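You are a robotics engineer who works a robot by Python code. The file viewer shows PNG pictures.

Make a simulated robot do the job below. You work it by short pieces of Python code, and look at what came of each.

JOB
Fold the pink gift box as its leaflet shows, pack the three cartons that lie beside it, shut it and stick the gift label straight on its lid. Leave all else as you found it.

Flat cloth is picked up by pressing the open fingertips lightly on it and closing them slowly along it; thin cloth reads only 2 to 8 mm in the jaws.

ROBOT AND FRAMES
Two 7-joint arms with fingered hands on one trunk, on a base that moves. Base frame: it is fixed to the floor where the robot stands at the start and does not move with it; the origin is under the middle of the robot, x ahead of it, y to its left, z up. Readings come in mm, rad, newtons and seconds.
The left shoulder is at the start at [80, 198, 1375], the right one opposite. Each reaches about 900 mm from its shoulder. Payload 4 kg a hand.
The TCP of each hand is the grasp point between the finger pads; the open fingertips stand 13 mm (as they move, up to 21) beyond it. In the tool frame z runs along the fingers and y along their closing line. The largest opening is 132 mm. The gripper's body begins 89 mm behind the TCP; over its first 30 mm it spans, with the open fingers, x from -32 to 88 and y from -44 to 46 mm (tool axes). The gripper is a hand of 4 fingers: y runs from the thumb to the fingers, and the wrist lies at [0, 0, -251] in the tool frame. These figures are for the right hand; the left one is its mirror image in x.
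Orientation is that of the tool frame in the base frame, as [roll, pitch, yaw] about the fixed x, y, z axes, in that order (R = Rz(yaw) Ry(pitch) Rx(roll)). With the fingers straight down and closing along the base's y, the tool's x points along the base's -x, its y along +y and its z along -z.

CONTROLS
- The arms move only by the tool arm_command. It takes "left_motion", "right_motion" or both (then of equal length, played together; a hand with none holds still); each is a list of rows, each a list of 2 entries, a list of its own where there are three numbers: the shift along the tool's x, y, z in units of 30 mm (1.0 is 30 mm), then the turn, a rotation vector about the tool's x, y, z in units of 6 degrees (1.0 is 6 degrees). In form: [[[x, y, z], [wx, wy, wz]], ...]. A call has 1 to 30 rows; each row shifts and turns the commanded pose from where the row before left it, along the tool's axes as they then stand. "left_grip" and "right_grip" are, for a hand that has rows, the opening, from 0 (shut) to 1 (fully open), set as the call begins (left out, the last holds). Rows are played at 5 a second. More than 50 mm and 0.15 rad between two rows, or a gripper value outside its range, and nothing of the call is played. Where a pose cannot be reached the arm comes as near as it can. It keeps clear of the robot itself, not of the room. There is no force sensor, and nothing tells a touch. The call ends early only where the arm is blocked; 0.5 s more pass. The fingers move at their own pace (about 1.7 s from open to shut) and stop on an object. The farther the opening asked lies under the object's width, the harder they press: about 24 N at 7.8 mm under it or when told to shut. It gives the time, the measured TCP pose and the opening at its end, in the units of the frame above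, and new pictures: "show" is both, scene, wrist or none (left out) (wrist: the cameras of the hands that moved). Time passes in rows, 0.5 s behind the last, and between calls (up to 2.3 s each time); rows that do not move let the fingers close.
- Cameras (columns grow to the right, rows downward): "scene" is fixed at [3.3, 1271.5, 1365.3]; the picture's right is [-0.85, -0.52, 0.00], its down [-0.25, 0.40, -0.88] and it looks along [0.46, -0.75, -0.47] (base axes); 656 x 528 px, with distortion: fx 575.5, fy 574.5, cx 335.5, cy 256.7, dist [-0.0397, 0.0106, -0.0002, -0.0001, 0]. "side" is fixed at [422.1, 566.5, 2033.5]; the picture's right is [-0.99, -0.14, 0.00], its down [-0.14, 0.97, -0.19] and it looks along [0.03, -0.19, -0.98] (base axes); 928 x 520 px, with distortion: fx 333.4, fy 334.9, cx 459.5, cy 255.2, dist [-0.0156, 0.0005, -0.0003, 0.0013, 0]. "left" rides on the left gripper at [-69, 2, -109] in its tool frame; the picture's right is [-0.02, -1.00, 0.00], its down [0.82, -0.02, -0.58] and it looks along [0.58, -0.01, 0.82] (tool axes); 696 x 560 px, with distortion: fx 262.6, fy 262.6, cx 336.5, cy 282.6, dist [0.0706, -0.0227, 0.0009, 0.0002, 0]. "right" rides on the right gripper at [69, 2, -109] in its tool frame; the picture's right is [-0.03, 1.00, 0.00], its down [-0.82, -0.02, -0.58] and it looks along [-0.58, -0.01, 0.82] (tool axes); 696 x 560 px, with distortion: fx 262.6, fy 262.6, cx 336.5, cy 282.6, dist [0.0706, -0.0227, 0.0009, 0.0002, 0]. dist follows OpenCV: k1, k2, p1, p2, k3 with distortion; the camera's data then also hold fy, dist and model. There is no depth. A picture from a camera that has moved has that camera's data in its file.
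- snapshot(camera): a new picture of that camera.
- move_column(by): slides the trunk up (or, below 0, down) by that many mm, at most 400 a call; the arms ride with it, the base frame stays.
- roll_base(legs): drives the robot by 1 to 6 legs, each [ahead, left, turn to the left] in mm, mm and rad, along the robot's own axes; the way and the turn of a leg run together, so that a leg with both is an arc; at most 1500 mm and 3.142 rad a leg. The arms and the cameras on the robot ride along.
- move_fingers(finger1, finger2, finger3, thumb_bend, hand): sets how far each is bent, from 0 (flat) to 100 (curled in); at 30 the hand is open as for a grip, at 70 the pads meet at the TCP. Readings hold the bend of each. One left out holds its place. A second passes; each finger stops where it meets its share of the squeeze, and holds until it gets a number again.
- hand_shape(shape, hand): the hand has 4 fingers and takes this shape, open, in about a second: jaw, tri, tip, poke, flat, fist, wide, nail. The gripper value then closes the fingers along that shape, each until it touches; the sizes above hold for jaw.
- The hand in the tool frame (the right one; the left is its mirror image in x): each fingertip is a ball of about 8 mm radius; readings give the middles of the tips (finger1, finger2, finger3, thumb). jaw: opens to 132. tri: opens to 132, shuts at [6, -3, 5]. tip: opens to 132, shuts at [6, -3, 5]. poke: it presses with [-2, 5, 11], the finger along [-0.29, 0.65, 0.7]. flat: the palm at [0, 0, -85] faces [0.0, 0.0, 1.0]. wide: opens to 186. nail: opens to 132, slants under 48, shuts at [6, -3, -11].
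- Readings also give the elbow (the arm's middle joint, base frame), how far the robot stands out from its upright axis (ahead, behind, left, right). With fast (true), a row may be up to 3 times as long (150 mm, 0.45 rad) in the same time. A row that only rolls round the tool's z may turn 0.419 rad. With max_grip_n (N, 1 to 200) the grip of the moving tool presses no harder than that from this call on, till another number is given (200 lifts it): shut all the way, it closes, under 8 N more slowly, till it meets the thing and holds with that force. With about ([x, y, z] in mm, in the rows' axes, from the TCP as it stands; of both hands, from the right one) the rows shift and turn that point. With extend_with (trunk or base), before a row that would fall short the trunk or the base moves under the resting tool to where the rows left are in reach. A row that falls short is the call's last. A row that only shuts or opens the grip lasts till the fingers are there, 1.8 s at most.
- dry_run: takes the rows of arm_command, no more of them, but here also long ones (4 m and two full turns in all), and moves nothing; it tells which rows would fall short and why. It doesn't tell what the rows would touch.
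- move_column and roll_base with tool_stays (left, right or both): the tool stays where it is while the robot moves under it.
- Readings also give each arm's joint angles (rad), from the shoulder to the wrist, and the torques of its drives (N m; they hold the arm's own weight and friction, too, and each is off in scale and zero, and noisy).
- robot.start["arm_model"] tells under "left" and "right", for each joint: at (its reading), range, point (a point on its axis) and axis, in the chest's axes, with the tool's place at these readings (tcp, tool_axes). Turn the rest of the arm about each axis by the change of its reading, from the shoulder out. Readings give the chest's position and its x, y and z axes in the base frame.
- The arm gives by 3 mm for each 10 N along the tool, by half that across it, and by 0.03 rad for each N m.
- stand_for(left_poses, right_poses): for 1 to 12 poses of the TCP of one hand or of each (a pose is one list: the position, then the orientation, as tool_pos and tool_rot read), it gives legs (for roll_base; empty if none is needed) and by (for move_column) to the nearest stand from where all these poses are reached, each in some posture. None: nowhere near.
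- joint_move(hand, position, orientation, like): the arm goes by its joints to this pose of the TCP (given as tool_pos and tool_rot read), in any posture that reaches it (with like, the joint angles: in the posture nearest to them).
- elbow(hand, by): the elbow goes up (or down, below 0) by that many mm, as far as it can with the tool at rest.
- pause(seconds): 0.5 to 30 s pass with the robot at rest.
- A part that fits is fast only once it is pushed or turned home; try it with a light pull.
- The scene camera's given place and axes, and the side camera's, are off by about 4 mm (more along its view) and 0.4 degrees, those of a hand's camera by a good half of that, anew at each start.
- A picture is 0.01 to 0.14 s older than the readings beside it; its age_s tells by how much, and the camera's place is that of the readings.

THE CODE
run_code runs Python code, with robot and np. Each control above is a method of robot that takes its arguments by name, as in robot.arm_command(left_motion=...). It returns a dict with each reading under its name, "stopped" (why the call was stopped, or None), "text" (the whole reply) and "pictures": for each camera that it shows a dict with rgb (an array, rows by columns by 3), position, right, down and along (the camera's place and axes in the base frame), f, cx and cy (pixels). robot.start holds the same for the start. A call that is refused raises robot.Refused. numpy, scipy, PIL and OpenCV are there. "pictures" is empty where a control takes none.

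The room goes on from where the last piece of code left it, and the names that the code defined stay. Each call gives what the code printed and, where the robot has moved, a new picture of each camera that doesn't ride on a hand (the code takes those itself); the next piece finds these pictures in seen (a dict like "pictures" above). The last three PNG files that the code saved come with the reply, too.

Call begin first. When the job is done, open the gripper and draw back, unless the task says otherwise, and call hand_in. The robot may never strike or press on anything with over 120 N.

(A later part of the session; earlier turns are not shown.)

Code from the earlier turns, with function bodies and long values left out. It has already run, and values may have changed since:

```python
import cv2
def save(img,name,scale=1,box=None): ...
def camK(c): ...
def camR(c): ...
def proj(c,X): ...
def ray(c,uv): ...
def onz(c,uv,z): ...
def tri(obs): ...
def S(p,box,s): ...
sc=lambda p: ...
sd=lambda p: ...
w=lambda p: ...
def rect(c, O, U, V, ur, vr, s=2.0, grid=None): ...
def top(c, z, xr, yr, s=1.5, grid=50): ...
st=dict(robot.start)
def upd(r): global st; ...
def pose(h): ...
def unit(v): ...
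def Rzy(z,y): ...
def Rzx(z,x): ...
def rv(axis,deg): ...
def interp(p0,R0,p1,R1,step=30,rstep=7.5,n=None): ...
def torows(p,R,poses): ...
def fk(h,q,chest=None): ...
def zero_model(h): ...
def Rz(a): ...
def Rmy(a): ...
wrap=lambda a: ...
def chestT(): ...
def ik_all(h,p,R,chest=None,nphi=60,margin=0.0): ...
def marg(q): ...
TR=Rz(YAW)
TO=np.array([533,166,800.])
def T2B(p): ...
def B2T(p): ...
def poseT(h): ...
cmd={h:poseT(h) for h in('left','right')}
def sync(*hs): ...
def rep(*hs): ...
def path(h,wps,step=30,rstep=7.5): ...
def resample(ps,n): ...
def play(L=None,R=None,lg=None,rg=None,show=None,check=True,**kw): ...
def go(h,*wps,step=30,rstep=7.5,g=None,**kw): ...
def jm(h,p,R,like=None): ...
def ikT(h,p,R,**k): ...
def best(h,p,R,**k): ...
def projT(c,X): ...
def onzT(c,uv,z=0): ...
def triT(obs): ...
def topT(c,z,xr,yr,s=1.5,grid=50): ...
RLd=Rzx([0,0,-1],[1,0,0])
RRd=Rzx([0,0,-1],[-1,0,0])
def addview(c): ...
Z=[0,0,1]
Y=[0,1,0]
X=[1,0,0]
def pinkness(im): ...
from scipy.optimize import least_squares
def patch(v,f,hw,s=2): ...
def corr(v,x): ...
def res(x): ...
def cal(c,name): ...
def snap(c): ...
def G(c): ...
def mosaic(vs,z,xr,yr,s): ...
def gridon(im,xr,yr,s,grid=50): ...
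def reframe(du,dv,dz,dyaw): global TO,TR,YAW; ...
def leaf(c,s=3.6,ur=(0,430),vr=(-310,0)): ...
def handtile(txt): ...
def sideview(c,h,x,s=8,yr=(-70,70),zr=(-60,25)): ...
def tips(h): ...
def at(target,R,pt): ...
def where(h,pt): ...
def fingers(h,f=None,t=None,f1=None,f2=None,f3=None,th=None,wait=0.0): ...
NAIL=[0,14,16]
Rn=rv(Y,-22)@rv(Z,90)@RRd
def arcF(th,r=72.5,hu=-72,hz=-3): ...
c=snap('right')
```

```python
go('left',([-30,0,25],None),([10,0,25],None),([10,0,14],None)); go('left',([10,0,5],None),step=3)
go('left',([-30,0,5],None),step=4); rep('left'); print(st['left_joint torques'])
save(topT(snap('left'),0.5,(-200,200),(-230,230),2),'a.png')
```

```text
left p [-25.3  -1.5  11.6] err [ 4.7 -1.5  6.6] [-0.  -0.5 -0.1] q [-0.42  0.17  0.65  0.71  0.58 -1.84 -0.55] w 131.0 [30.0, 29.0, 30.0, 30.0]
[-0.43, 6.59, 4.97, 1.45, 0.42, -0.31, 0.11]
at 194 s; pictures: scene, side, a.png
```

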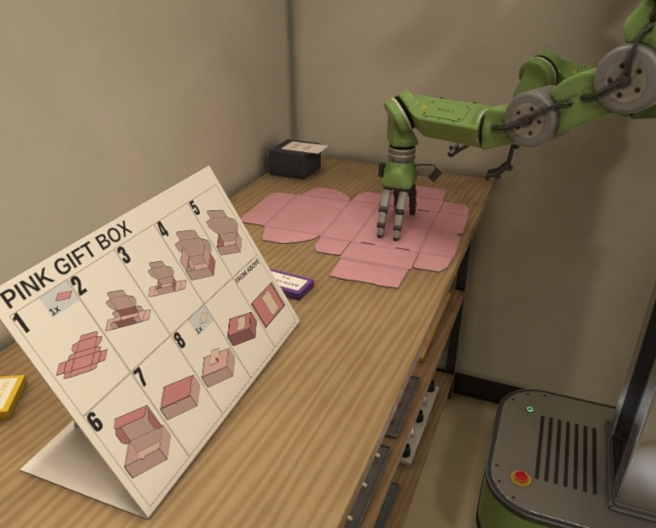

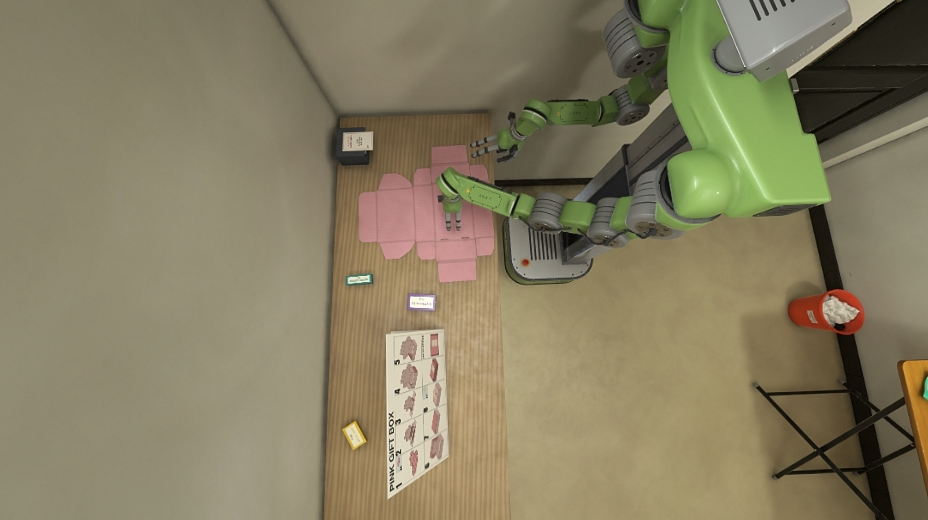

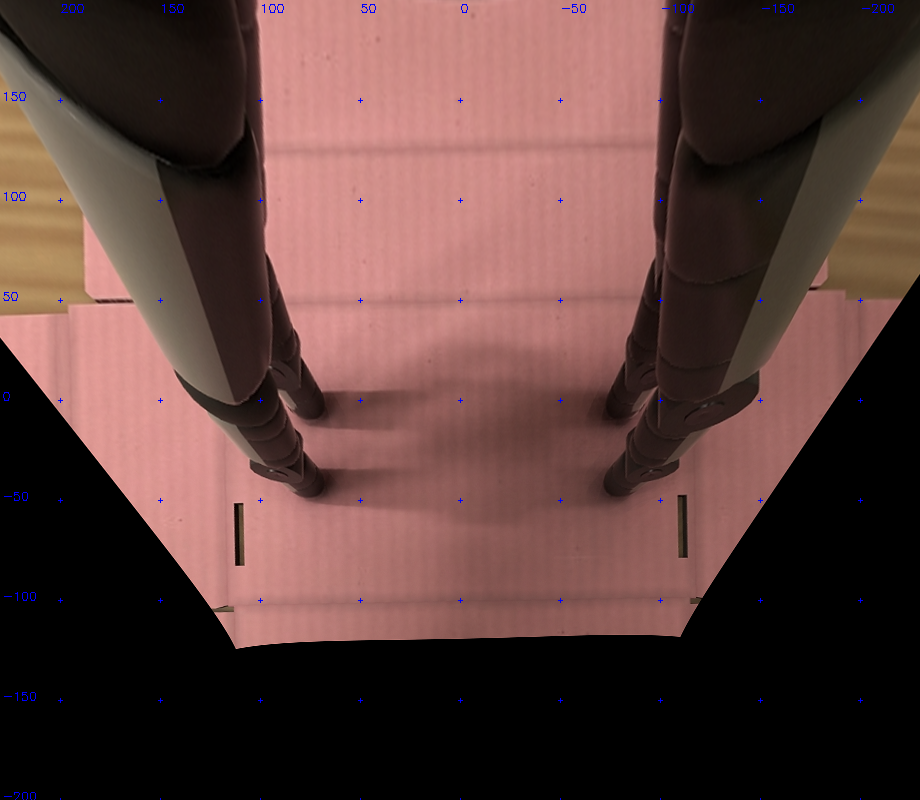

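```python
go('left',([-30,0,25],None),([10,0,25],None)); fingers('left',14,14,wait=0.5); print(st['left_fingertips'])
for z in [8,5,3,1]:
    go('left',([10,0,z],None)); print(z,poseT('left')[0].round(1),np.array(st['left_fingertips'])[:,1:].ravel(),st['left_joint torques'])
go('left',([-30,0,1],None),step=4); rep('left'); print(st['left_joint torques'])
save(topT(snap('left'),0.5,(-200,200),(-230,230),2),'a.png')
```

```text
[[-19.0, 90.1, -2.9], [17.9, 91.1, -2.9], [18.8, -90.0, -2.8], [-18.3, -90.1, -3.3]]
8 [10.8  0.   8.5] [ 90.1  -2.9  91.1  -2.9 -90.   -2.8 -90.1  -3.3] [0.04, 14.09, 11.41, 5.58, 0.05, -0.02, 0.09]
5 [ 9.7 -1.2  4.7] [ 90.1  -2.9  91.1  -2.9 -90.   -2.8 -90.1  -3.3] [0.0, 13.66, 11.24, 5.54, 0.01, 0.01, 0.07]
3 [9.1 1.  4.8] [ 90.9  -3.   91.1  -2.9 -90.   -2.8 -90.1  -3.3] [0.42, 14.03, 10.09, 4.76, -0.12, 0.19, 0.03]
1 [10.2  0.7  4.9] [ 91.6  -4.1  92.8  -5.7 -92.1  -4.2 -92.4  -5.8] [0.32, 12.56, 9.2, 4.16, -0.02, 0.17, 0.05]
left p [-28.8   0.2   5.8] err [1.2 0.2 4.8] [-0.2 -0.2 -0. ] q [-0.42  0.17  0.64  0.7   0.57 -1.82 -0.56] w 162.6 [16.0, 14.0, 14.0, 15.0]
[0.18, 8.07, 6.71, 2.67, 0.13, -0.36, 0.0]
at 202 s; pictures: scene, side, a.png
```

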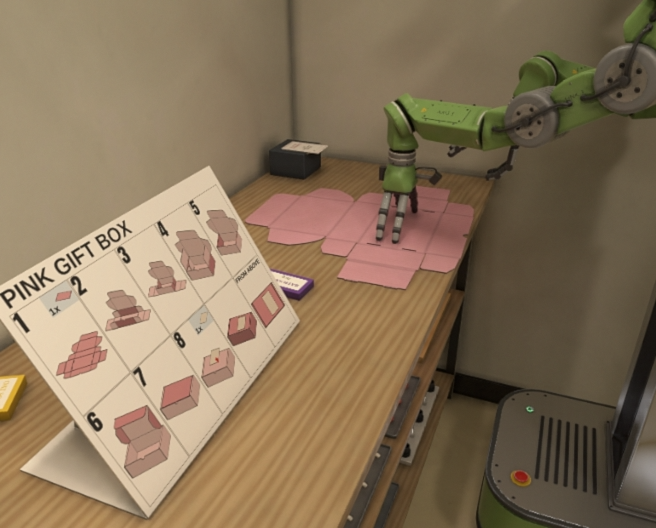

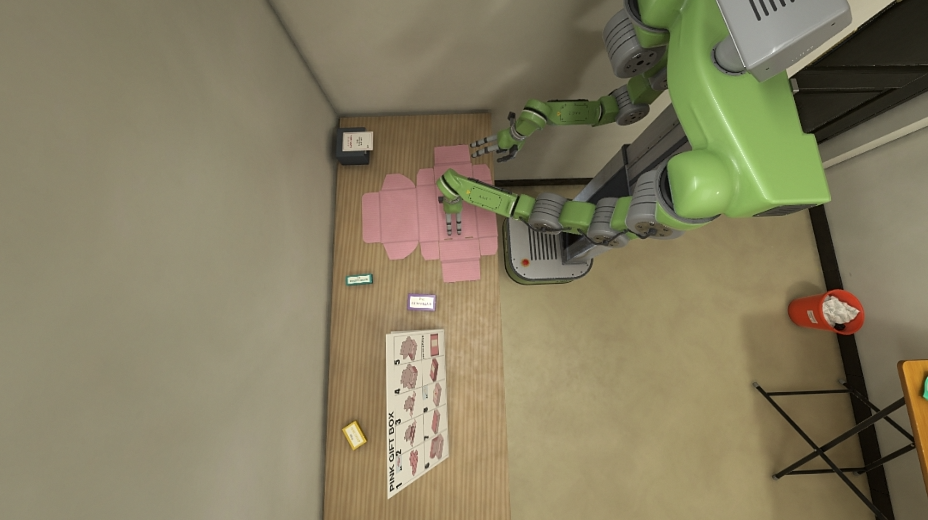

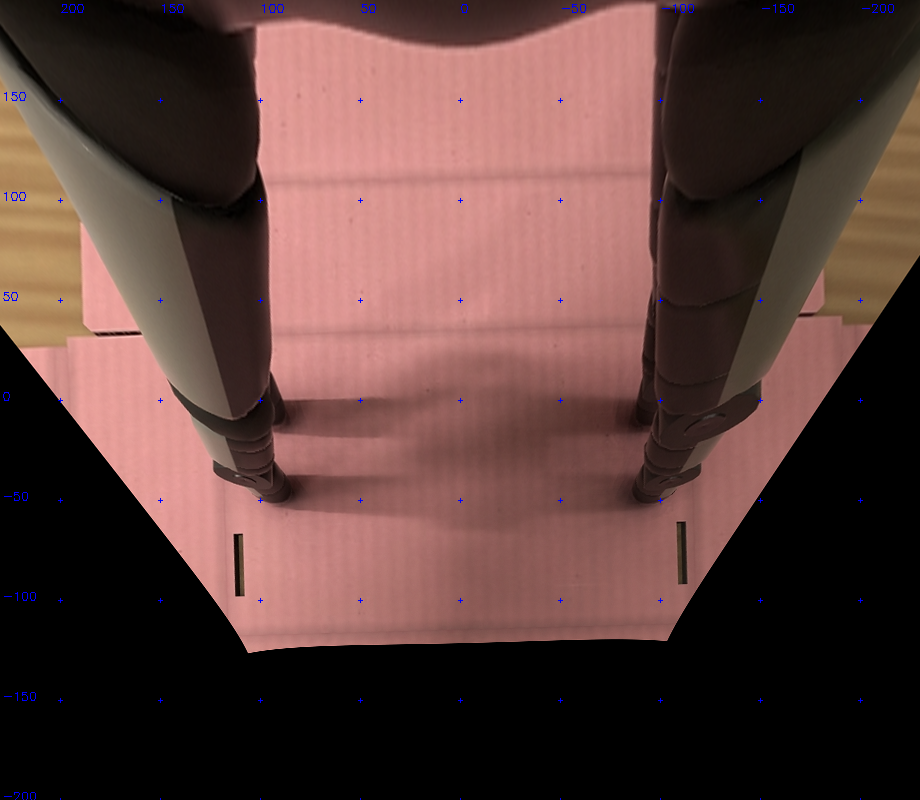

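```python
go('left',([-30,0,25],None),([65,0,25],None),([65,0,8],None)); go('left',([65,0,2.5],None),step=3)
go('left',([-50,0,2.5],None),step=8); rep('left'); print(st['left_joint torques'])
save(topT(snap('side'),0,(-300,400),(-330,330),1.5),'a.png')
save(topT(snap('left'),0,(-200,200),(-230,230),2),'b.png')
```

```text
left p [-50.5  -0.1   4.4] err [-0.5 -0.1  1.9] [ 0.3 -0.1 -0.1] q [-0.45  0.06  0.73  0.74  0.58 -1.85 -0.53] w 168.9 [8.0, 13.0, 14.0, 15.0]
[0.01, 10.38, 9.34, 4.32, 0.25, 0.02, 0.12]
at 207 s; pictures: scene, side, a.png, b.png
```

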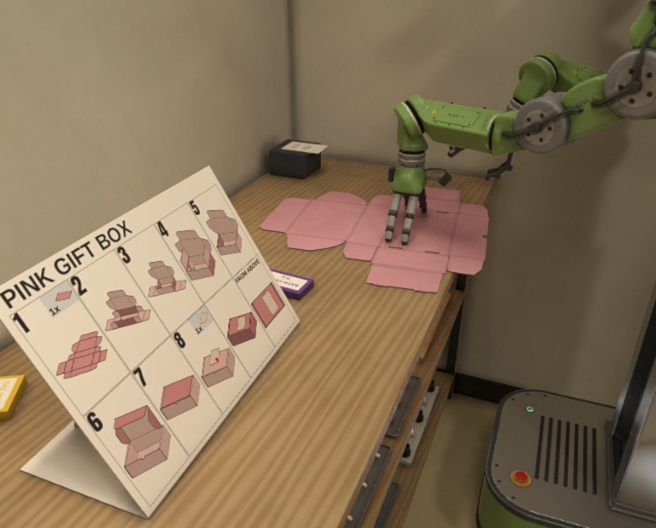

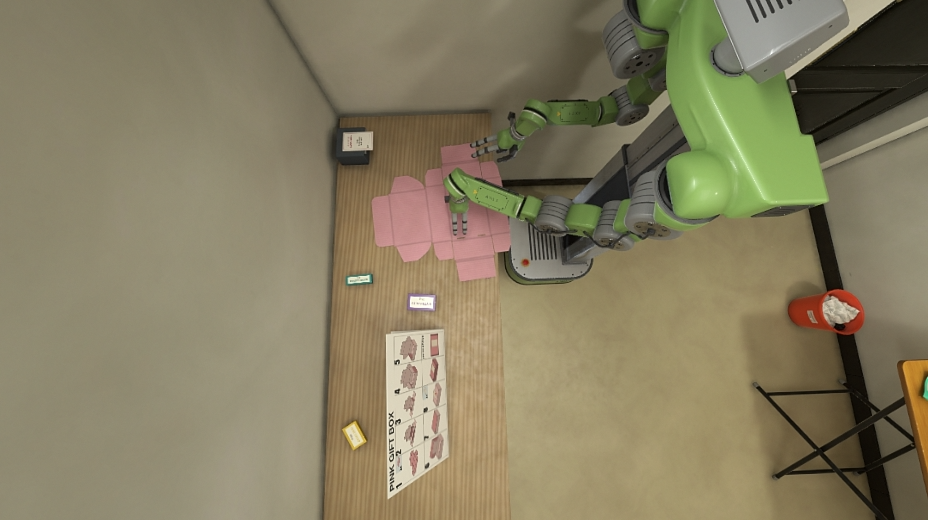

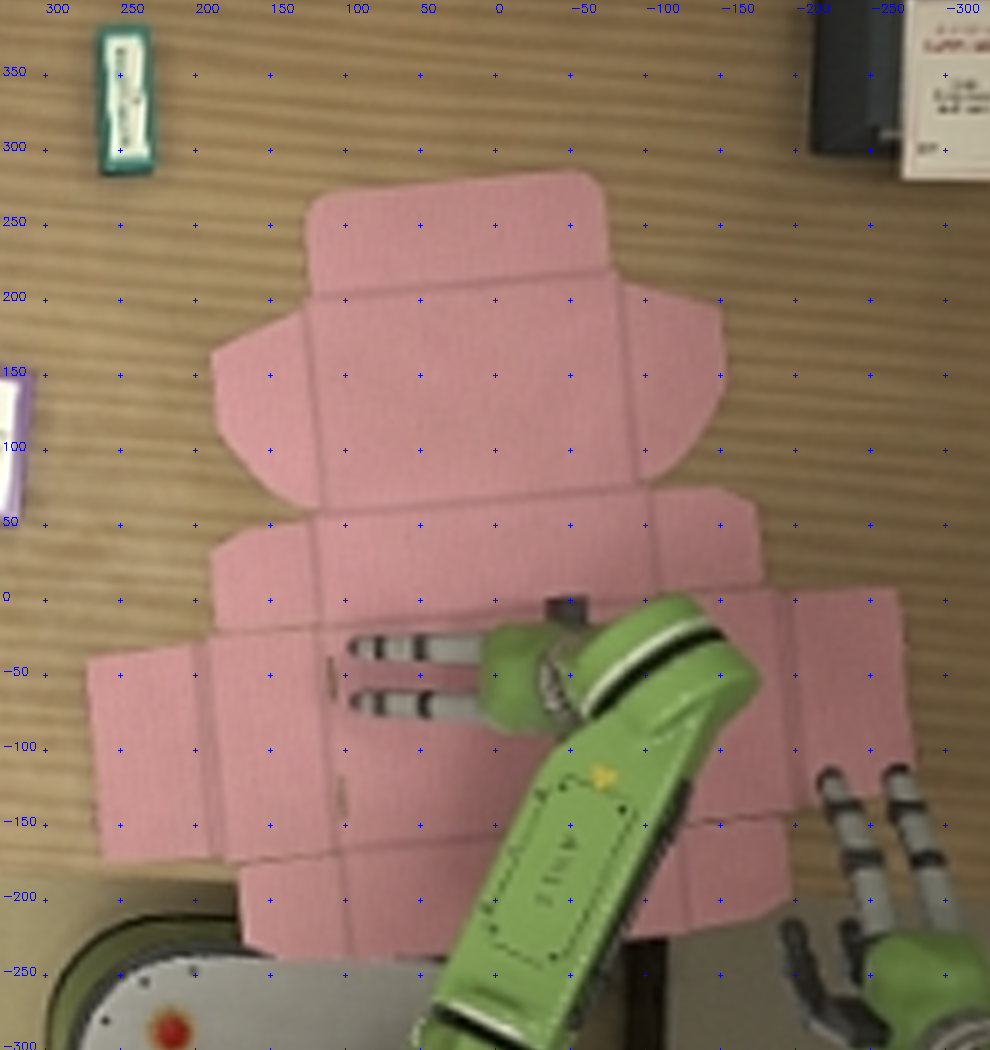

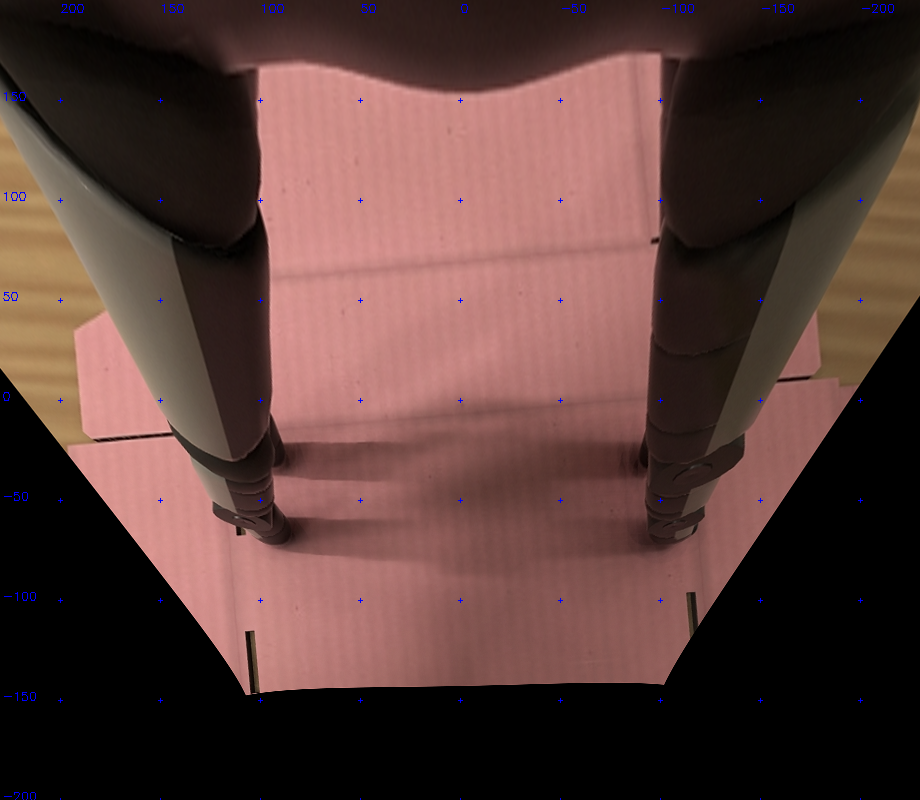

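```python
def T4(R=np.eye(3),t=(0,0,0)):
    M=np.eye(4);M[:3,:3]=R;M[:3,3]=t;return M
# name: parent, hinge origin in the parent, outward direction (deg), polygon (x outward, y along)
def sym(p): return p+[(x,-y) for x,y in p[::-1]]
earF=[(0,0.5),(66,1.5),(70,5),(70,56),(45,69),(0,72.5)]
dust=[(0,2),(15,5),(30,14),(45,30),(67,63),(67,115),(0,137)]
PAN={'base':(None,(0,0),0,[(74.3,116.5),(-74.3,116.5),(-74.3,-116.5),(74.3,-116.5)]),
 'F':('base',(-74.3,0),180,[(0,112.5),(75,112.5),(75,10),(68,7),(65,0),(68,-7),(75,-10),(75,-112.5),(0,-112.5)]),
 'B':('base',(74.3,0),0,sym([(0,112.5),(75,112.5)])),
 'eFL':('F',(0,-112.5),-90,earF),'eFR':('F',(0,112.5),90,[(x,-y) for x,y in earF]),
 'eBL':('B',(0,112.5),90,[(x,-y) for x,y in earF]),'eBR':('B',(0,-112.5),-90,earF),
 'lid':('B',(75,0),0,sym([(0,104),(145,104)])),
 'tuck':('lid',(145,0),0,sym([(0,100),(52,100),(64,95),(70,82)])),
 'dL':('lid',(0,104),90,[(x,-y) for x,y in dust]),'dR':('lid',(0,-104),-90,dust)}
for s,n in((1,'L'),(-1,'R')):
    PAN['o'+n]=('base',(0,116.5*s),90*s,sym([(0,75),(75,75.5)]))
    PAN['s'+n]=('o'+n,(75,0),0,sym([(0,71),(7,71)]))
    PAN['i'+n]=('s'+n,(7,0),0,sym([(0,71),(73,68),(73,53),(75.5,52),(75.5,26),(73,25)]))
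box=dict(u=-82,v=-2,yaw=5,z=0,pitch=0,roll=0,**{k:0. for k in PAN if k!='base'})
def frames(b=None):
    b=b or box; F={'base':T4(rv(Z,b['yaw'])@rv(Y,b['pitch'])@rv(X,b['roll']),(b['u'],b['v'],b['z']))}
    for k,(par,o,d,poly) in PAN.items():
        if par: F[k]=F[par]@T4(rv(Z,d)@rv(Y,-b[k]),(o[0],o[1],0))
    return F
def PP(k,x,y=0,z=0,b=None,**ov):
    bb=dict(b or box); bb.update(ov); return (frames(bb)[k]@np.array([x,y,z,1.]))[:3]
def overlay(c,b=None,s=2,crop=None,only=None,lines=True):
    im=np.asarray(c['rgb']); x0,y0=0,0
    if crop: x0,y0=crop[:2]; im=im[crop[1]:crop[3],crop[0]:crop[2]]
    im=cv2.resize(im,None,fx=s,fy=s,interpolation=cv2.INTER_CUBIC); F=frames(b)
    if lines:
      for k,(par,o,d,poly) in PAN.items():
        if only and k not in only: continue
        pts=np.array(poly+[poly[0]],float); pts=np.vstack([np.linspace(pts[i],pts[i+1],max(2,int(np.linalg.norm(pts[i+1]-pts[i])/4))) for i in range(len(pts)-1)])
        W=(F[k]@np.c_[pts,np.zeros(len(pts)),np.ones(len(pts))].T).T[:,:3]
        ok=((W@TR.T+TO-c['position'])@c['along'])>15
        for x,y in (projT(c,W)[ok]-[x0,y0]+.5)*s-.5:
            if abs(x)<5000 and abs(y)<5000: cv2.circle(im,(int(round(x)),int(round(y))),1,(0,255,255) if k[0] in 'ed' else (0,255,0),-1)
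    return im
SC=(230,90,530,330); SD=(330,110,560,320)
def look(*cams,lines=True,only=None,names='abc'):
    for c,n in zip(cams,names):
        cc=snap(c)
        im=overlay(cc,s={'scene':4,'side':4.5}.get(c,1.7),crop={'scene':SC,'side':SD}.get(c),only=only,lines=lines)
        save(im,n+'.png')
def fitpts(obs,keys,show=True):
    # obs: (cam, panel,(x,y), uv)
    def f(x):
        b=dict(box); b.update(zip(keys,x)); F=frames(b)
        return np.ravel([projT(c,(F[k]@np.array([p[0],p[1],0,1.]))[:3])[0]-np.array(uv) for c,k,p,uv in obs])
    r=least_squares(f,[box[k] for k in keys]); box.update(zip(keys,map(float,r.x)))
    if show: print({k:round(box[k],1) for k in keys},r.fun.round(1))
look('left','scene')
```

```text
at 207 s; pictures: a.png, b.png
```

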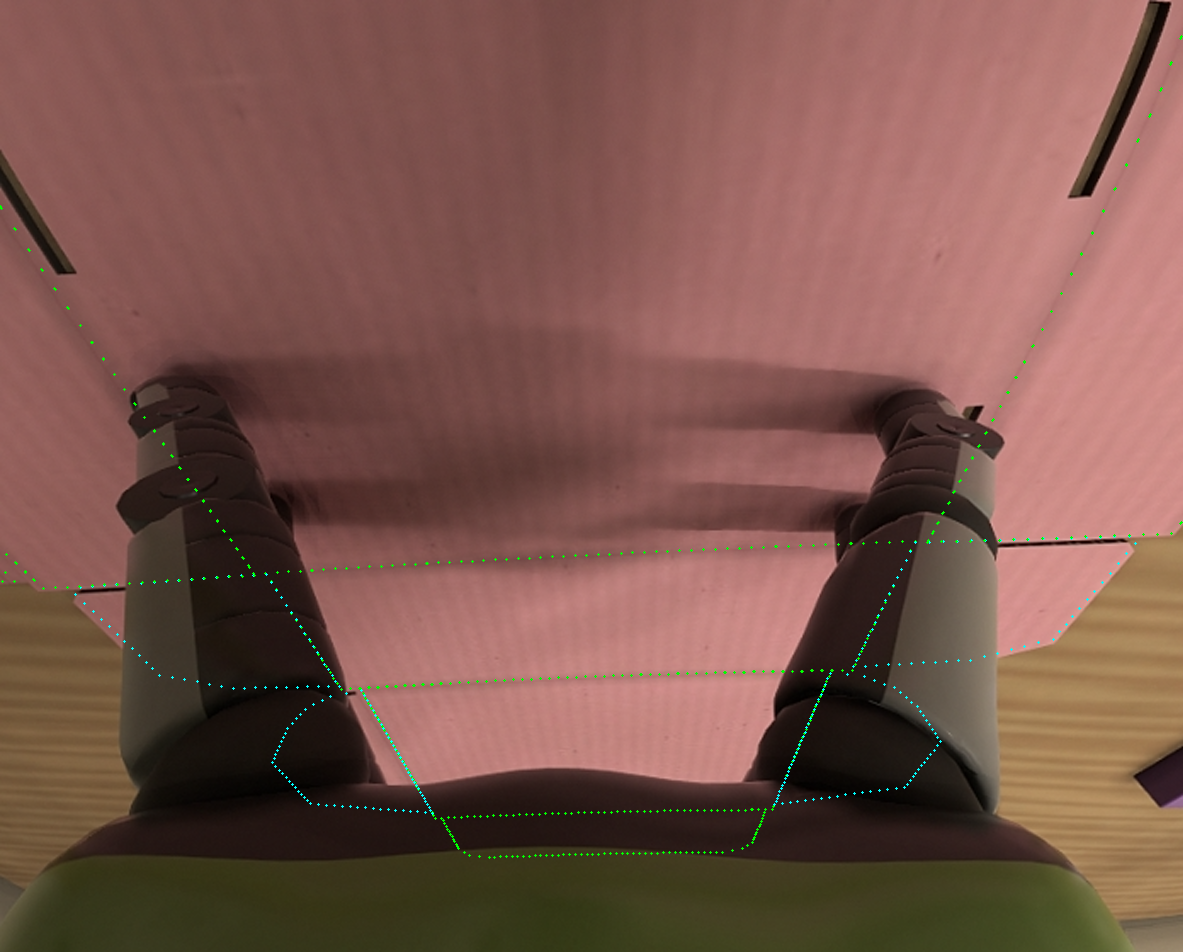

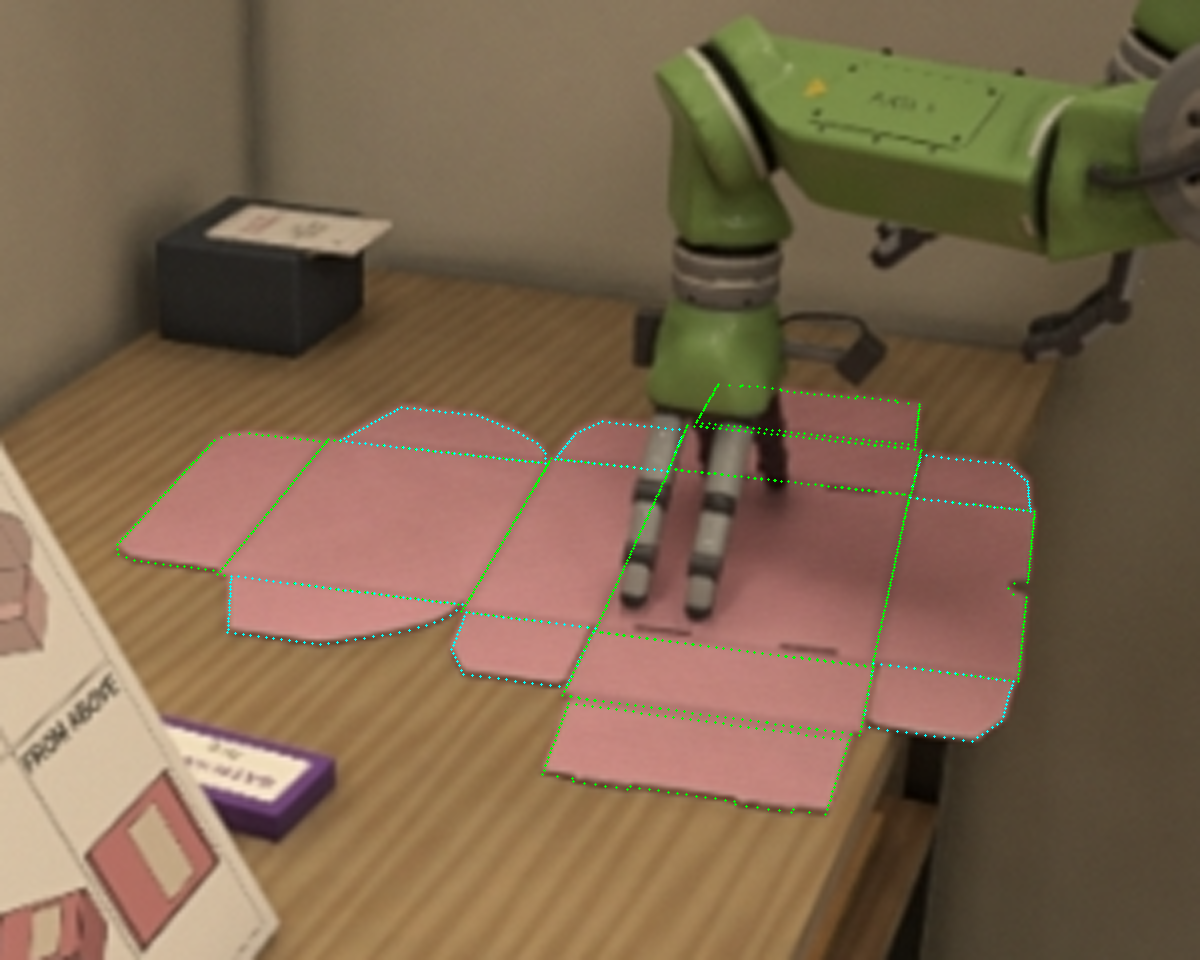

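```python
go('left',([-50,0,0],None))
fingers('right',70,100,wait=1.5); print(st['right_fingertips'])
TIP=[0,8,5]
Rb=rv(Z,box['yaw']); Rp=Rb@rv(Y,-42)@rv(Z,90)@RRd
vv=55  # panel y (F frame: +y = -v)
print(PP('F',95,vv,-20),PP('F',60,vv,-14),best('right',*at(PP('F',95,vv,-20),Rp,TIP)))
go('right',at(PP('F',100,vv,50),Rp,TIP),at(PP('F',95,vv,-15),Rp,TIP),at(PP('F',62,vv,-15),Rp,TIP),step=15); rep()
go('right',*[at(PP('F',61,vv,-9.5,F=a),Rp,TIP) for a in range(0,46,5)]); box['F']=45; rep()
print(st['right_joint torques'])
look('scene','right')
```

```text
[[18.0, 20.5, 8.4], [-17.8, 15.1, 6.5], [-17.7, 17.1, -16.7], [17.6, 23.6, -25.1]]
[-245.86  -71.55  -20.  ] [-211.   -68.5  -14. ] [-1.1  -0.61 -0.05  2.03  2.09  1.23  0.92]
STOPPED: stopped in row 9 (right hand): the arm was blocked; the commanded pose is now the measured one
['stopped in row 9 (right hand): the arm was blocked; the commanded pose is now the measured one']
right p [-241.2  -82.5   66.9] err [-30.8 -14.1  72.8] [-0.1  2.  -0.7] q [-1.01 -1.01  0.54  2.01  2.16  1.36  0.68] w 24.5 [62.0, 69.0, 99.0, 95.0]
Traceback (most recent call last):
  File "code32", line 8, in <module>
    go('right',at(PP('F',100,vv,50),Rp,TIP),at(PP('F',95,vv,-15),Rp,TIP),at(PP('F',62,vv,-15),Rp,TIP),step=15); rep()
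    ~~^^^^^^^^^^^^^^^^^^^^^^^^^^^^^^^^^^^^^^^^^^^^^^^^^^^^^^^^^^^^^^^^^^^^^^^^^^^^^^^^^^^^^^^^^^^^^^^^^^^^^^^^
  File "code8", line 45, in go
    return play(L=ps,lg=g,**kw) if h=='left' else play(R=ps,rg=g,**kw)
                                                  ~~~~^^^^^^^^^^^^^^^^
  File "code8", line 40, in play
    print(odd); rep(*seq); sync(*seq); raise RuntimeError('stopped')
                                       ^^^^^^^^^^^^^^^^^^^^^^^^^^^^^
RuntimeError: stopped
at 214 s; pictures: scene, side
```

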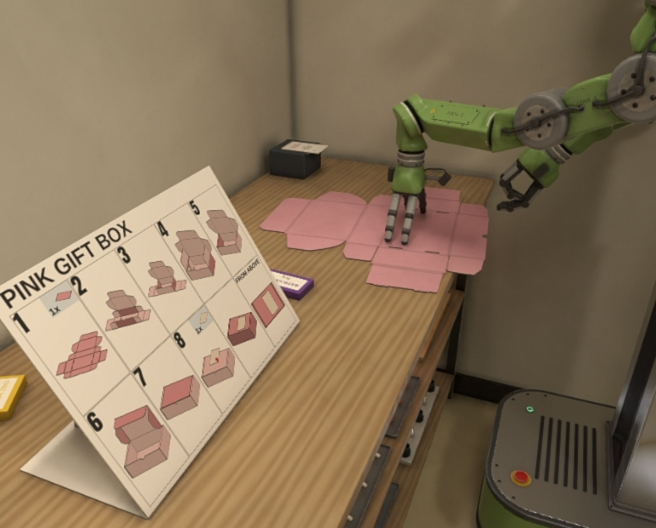

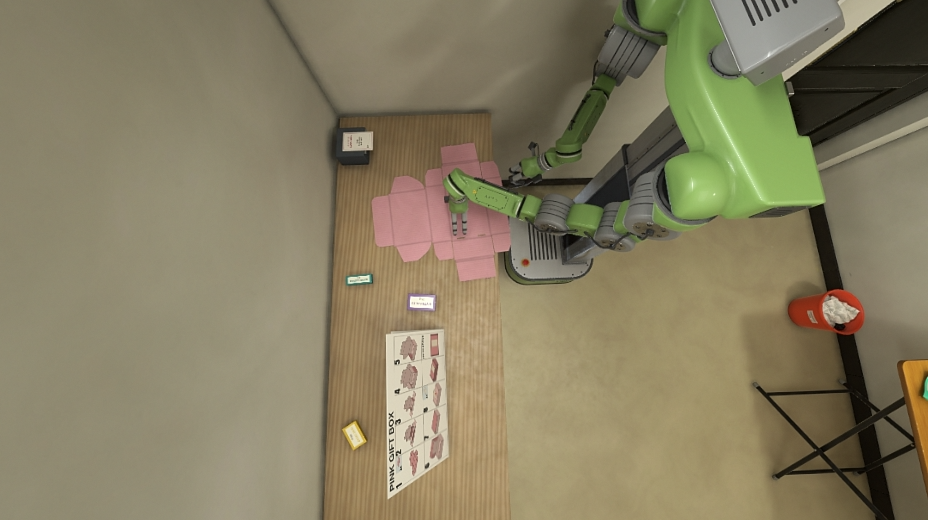

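```python
c=snap('side'); s_=snap('scene')
for uv in [(497,186),(540,187),(585,188)]: print(onzT(c,uv,-802.5))
for uv in [(455,395),(495,408)]: print(onzT(s_,uv,-802.5))
print('table corners',onzT(c,(490,113.5),-1.5),onzT(c,(340,118),-1.5),onzT(c,(510,519),-1.5),onzT(c,(324,519),-1.5))
def armpts(h,q=None):
    return np.array([B2T(p) for p in fk(h,st[h+'_joint angles'] if q is None else q)[2]])
print(armpts('right')); print(st['stands out'],st['robot x, y, heading'],st['right_joint torques'])
save(c['rgb'],'a.png',3,(480,0,830,260))
```

```text
[-318.61 -416.51 -802.5 ]
[-595.42 -394.72 -802.5 ]
[-885.27 -372.45 -802.5 ]
[-174.09 -402.43 -802.5 ]
[-313.88 -384.38 -802.5 ]
table corners [-201.39 -405.16   -1.5 ] [ 414.53 -420.38   -1.5 ] [-162.7  1065.19   -1.5 ] [ 451.46 1035.38   -1.5 ]
[[-465.56 -194.63  658.72]
 [-465.62 -194.62  558.72]
 [-542.68 -313.95  469.12]
 [-566.1  -350.24  302.88]
 [-513.69 -268.91  264.38]
 [-401.35  -94.59  259.17]
 [-356.56  -91.18  205.49]]
[557.0, 275.0, 287.0, 424.0] [2.1, 69.6, 0.181] [-0.02, -2.36, 6.18, 5.7, -0.52, -0.4, -0.01]
at 214 s; pictures: a.png
```

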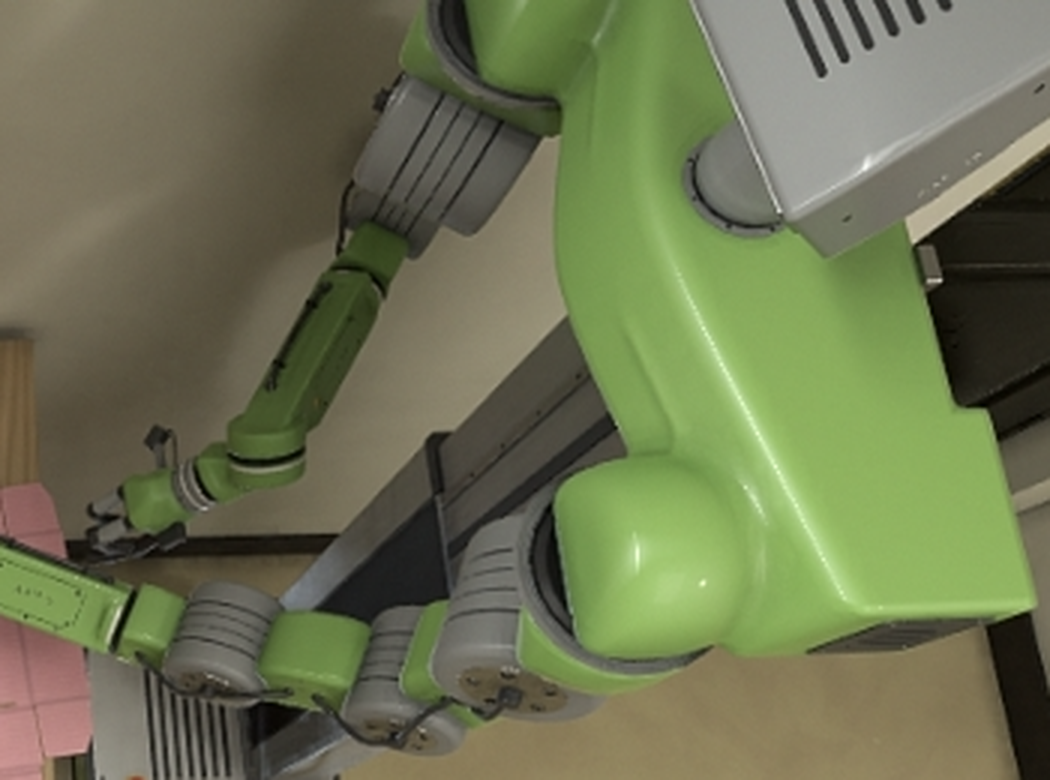

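```python
def wall_v(u): return -418-0.028*(u+200)
def clearance(h,q):
    A=armpts(h,q); rad=np.array([0,80,80,75,55,60,45]); out={}
    out['side']=np.min(A[1:,1]-wall_v(A[1:,0])-rad[1:]); out['back']=np.min(422+0.025*(A[1:,1]+420)-A[1:,0]-rad[1:])
    on=A[:,0]>-190-rad; out['table']=np.min((A[:,2]-rad)[on]) if on.any() else 999
    lf=[np.linalg.norm([max(0,27-a[0],a[0]-215),max(0,440-a[1],a[1]-866),max(0,a[2]-min(266,max(0,(a[0]-27)*1.72)))])-r for a,r in zip(A[1:],rad[1:])]; out['leaf']=min(lf)
    return out
def track(h,ps,q=None,verbose=False):
    q=np.array(st[h+'_joint angles']) if q is None else q; worst={}; 
    for i,(p,R) in enumerate(ps):
        if i%2 and i!=len(ps)-1: continue
        Q=ikT(h,p,R,nphi=40,margin=-0.02)
        if not len(Q): worst['noik']=i; continue
        d=np.linalg.norm(Q-q,axis=1); q=Q[np.argmin(d)]
        for qq in Q[np.linalg.norm(Q-q,axis=1)<0.5]:
            for k,v in clearance(h,qq).items(): worst[k]=min(worst.get(k,999),round(float(v)))
    return worst,q
_play=play
def play(L=None,R=None,force=False,**kw):
    for h,s in(('left',L),('right',R)):
        if s and not force:
            w_,q=track(h,s)
            if min([v for k,v in w_.items() if k!='noik']+[999])<12: raise RuntimeError(f'clearance {h} {w_}')
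    return _play(L=L,R=R,**kw)
print(clearance('right',np.array(st['right_joint angles'])))
go('right',([-170,-150,110],rv(Y,-20)@rv(Z,90)@RRd),force=True,step=15); rep('right'); print(clearance('right',np.array(st['right_joint angles'])),st['stands out'])
go('left',([-50,0,30],None),([-100,100,100],None))
r=upd(robot.roll_base(legs=[[-100,40,0]])); sync(); rep(); print(B2T([*st['robot x, y, heading'][:2],0]),st['stands out'])
```

```text
{'side': np.float64(-17.48666793831501), 'back': np.float64(741.7819026107876), 'table': 999, 'leaf': np.float64(641.6586786673963)}
right p [-169.8 -150.   108.5] err [ 0.2  0.  -1.5] [-0.1  0.1  0.3] q [-0.22 -0.83  0.85  1.89  2.46  1.9  -0.42] w 25.8 [62.0, 69.0, 99.0, 96.0]
{'side': np.float64(108.13509604055855), 'back': np.float64(615.7317612351148), 'table': np.float64(235.3042284226808), 'leaf': np.float64(658.1121868254963)} [557.0, 275.0, 287.0, 289.0]
left p [-198.2  141.5  106.2] err [0. 0. 0.] [0. 0. 0.] q [-0.26 -0.5   1.35  0.91  0.77 -2.19 -0.53] w 162.8 [14.0, 13.0, 14.0, 15.0]
right p [-270.  -108.   109.3] err [0. 0. 0.] [0. 0. 0.] q [-0.22 -0.83  0.83  1.88  2.47  1.87 -0.4 ] w 26.2 [62.0, 69.0, 99.0, 96.0]
[-641.66   46.12 -802.5 ] [503.0, 275.0, 285.0, 288.0]
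at 219 s; pictures: scene, side
```

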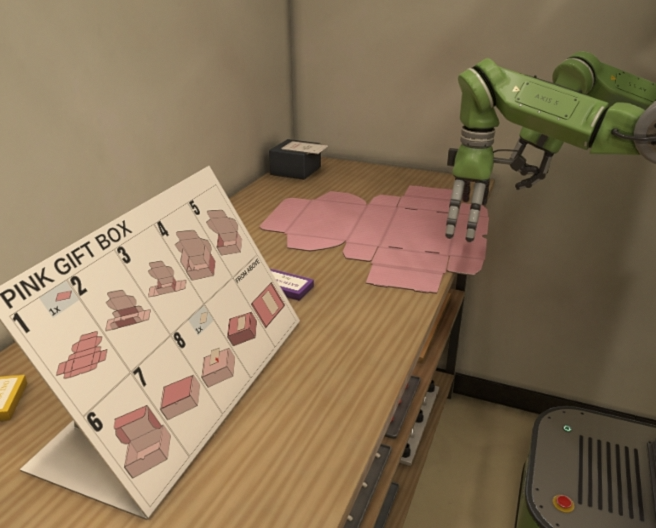

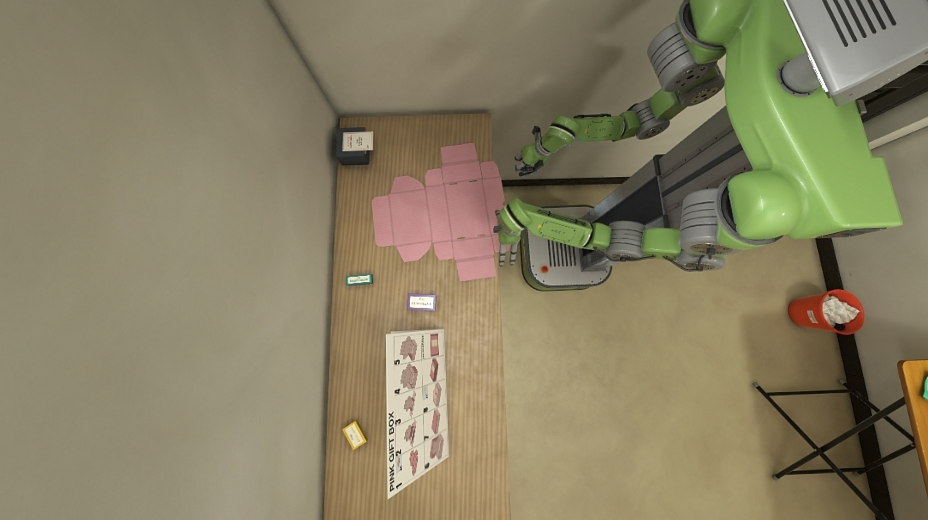

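```python
def pusher(h,near='f',b=66):
    if near=='f': fingers(h,30,None,wait=0.5); fingers(h,None,100,wait=1.2); fingers(h,b,None,wait=0.6)
    else: fingers(h,None,30,wait=0.5); fingers(h,100,None,wait=1.2); fingers(h,None,b,wait=0.6)
    print(st[h+'_fingertips'])
pusher('right'); TIP=[0,14.5,5]
fingers('left',25,25)
Rb=rv(Z,box['yaw'])
go('left',(PP('base',25,15,40),Rb@RLd),(PP('base',25,15,12),None)); go('left',(PP('base',25,15,5),None),step=3); rep('left')
go('right',at(PP('F',105,vv,50),Rp,TIP),at(PP('F',100,vv,-15),Rp,TIP),at(PP('F',62,vv,-15),Rp,TIP),step=15); rep()
print(st['right_joint torques'])
go('right',*[at(PP('F',61,vv,-9.5,F=a),Rp,TIP) for a in range(0,46,5)]); box['F']=45; rep()
print(st['right_joint torques'])
look('scene','right')
```

```text
[[18.0, 19.9, 6.9], [-17.7, 15.4, 5.7], [-18.3, 21.2, -44.3], [18.1, 28.0, -41.1]]
left p [-55.7  14.7   9.9] err [ 2.7 -0.4  4.9] [ 0.1 -0.3 -0.2] q [-0.41  0.7   0.3   0.29  0.45 -1.53 -0.61] w 144.9 [25.0, 25.0, 24.0, 19.0]
left p [-55.4  14.2   8.4] err [ 3.  -1.   3.4] [ 0.2 -0.2 -0.1] q [-0.41  0.71  0.3   0.29  0.45 -1.53 -0.61] w 146.4 [24.0, 24.0, 23.0, 20.0]
right p [-206.2  -68.    -1.4] err [-0.6  0.   0.2] [0.2 0.2 0.1] q [-0.36 -0.6   0.39  1.67  2.67  0.88  0.14] w 32.5 [64.0, 66.0, 100.0, 100.0]
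[-1.17, 0.64, 7.79, 5.68, -0.24, -0.53, 0.08]
left p [-54.2  14.1  11.9] err [ 4.2 -1.   6.9] [ 0.2 -0.1  0.2] q [-0.41  0.72  0.29  0.28  0.45 -1.54 -0.6 ] w 146.3 [24.0, 25.0, 25.0, 18.0]
right p [-194.2  -68.1   48.7] err [-0.7 -1.2 -1.1] [0.  0.3 0. ] q [-0.34 -0.64  0.48  1.76  2.65  1.06  0.02] w 31.9 [66.0, 66.0, 100.0, 100.0]
[-0.9, 3.9, 11.59, 7.7, -0.4, -1.72, 0.19]
at 236 s; pictures: scene, side, a.png, b.png
```

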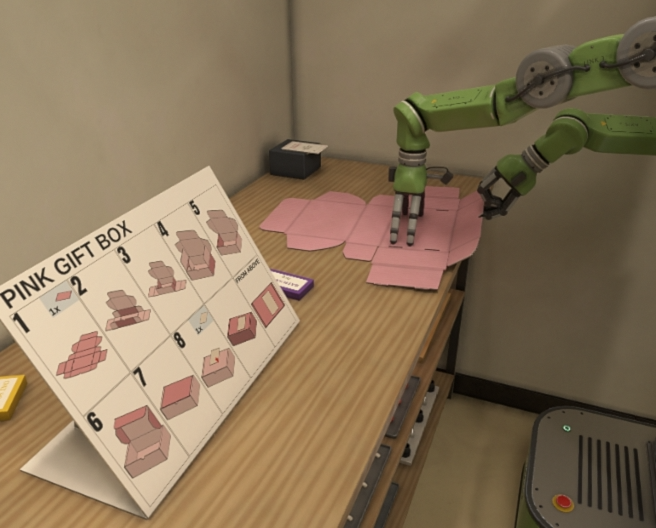

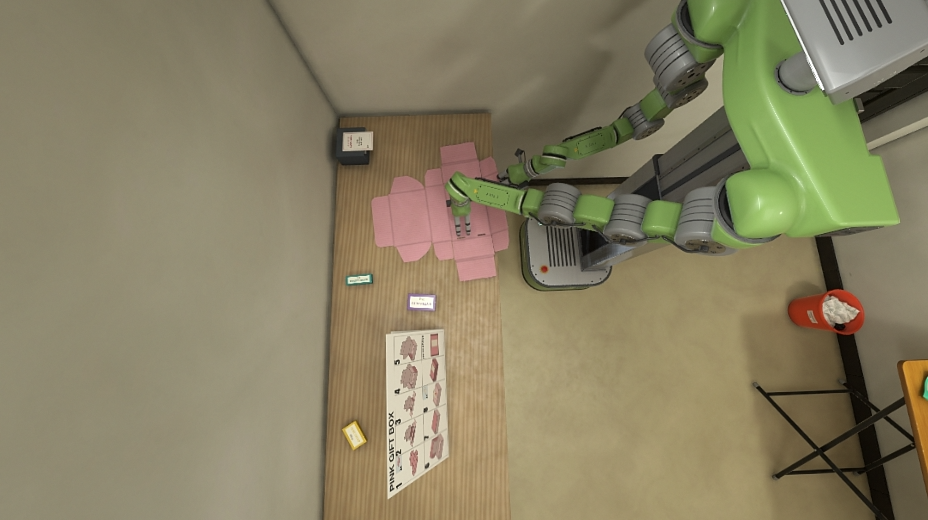

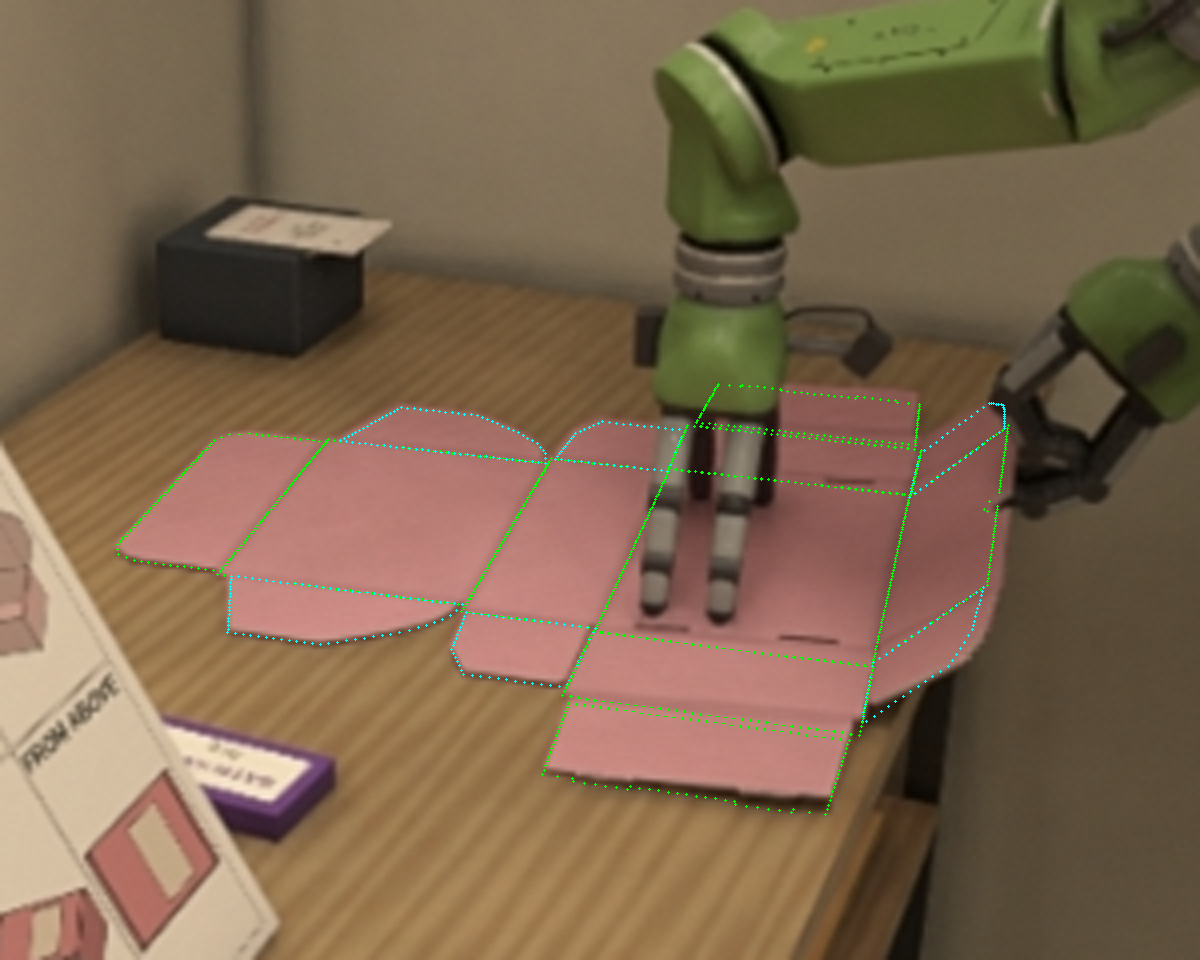

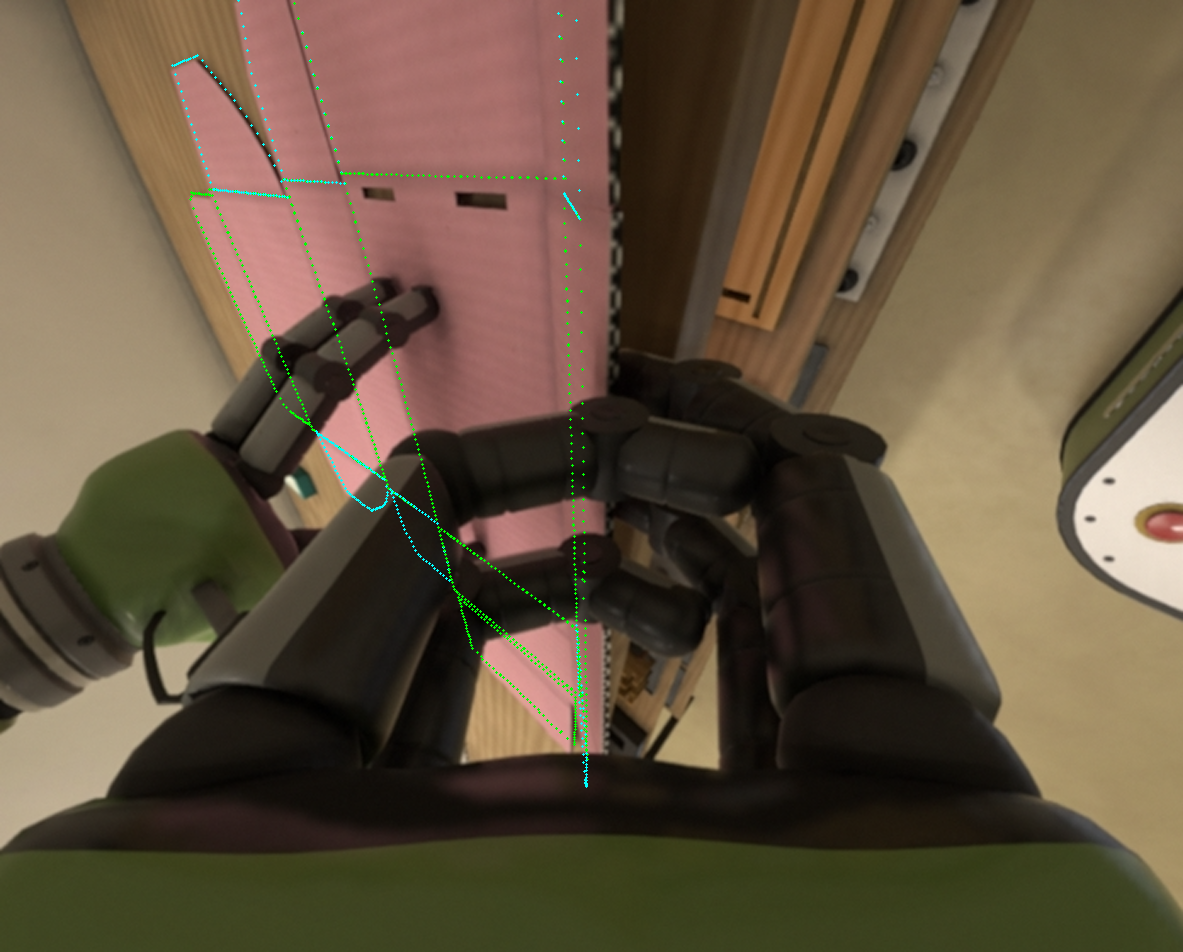

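```python
go('right',*[at(PP('F',61,vv,-9.5,F=a),Rp,TIP) for a in range(40,-6,-5)]); print(st['right_joint torques']); box['F']=0
look('scene','right')
```

```text
[-0.29, 1.42, 8.01, 5.34, -0.05, -0.59, 0.05]
at 239 s; pictures: scene, side, a.png, b.png
```

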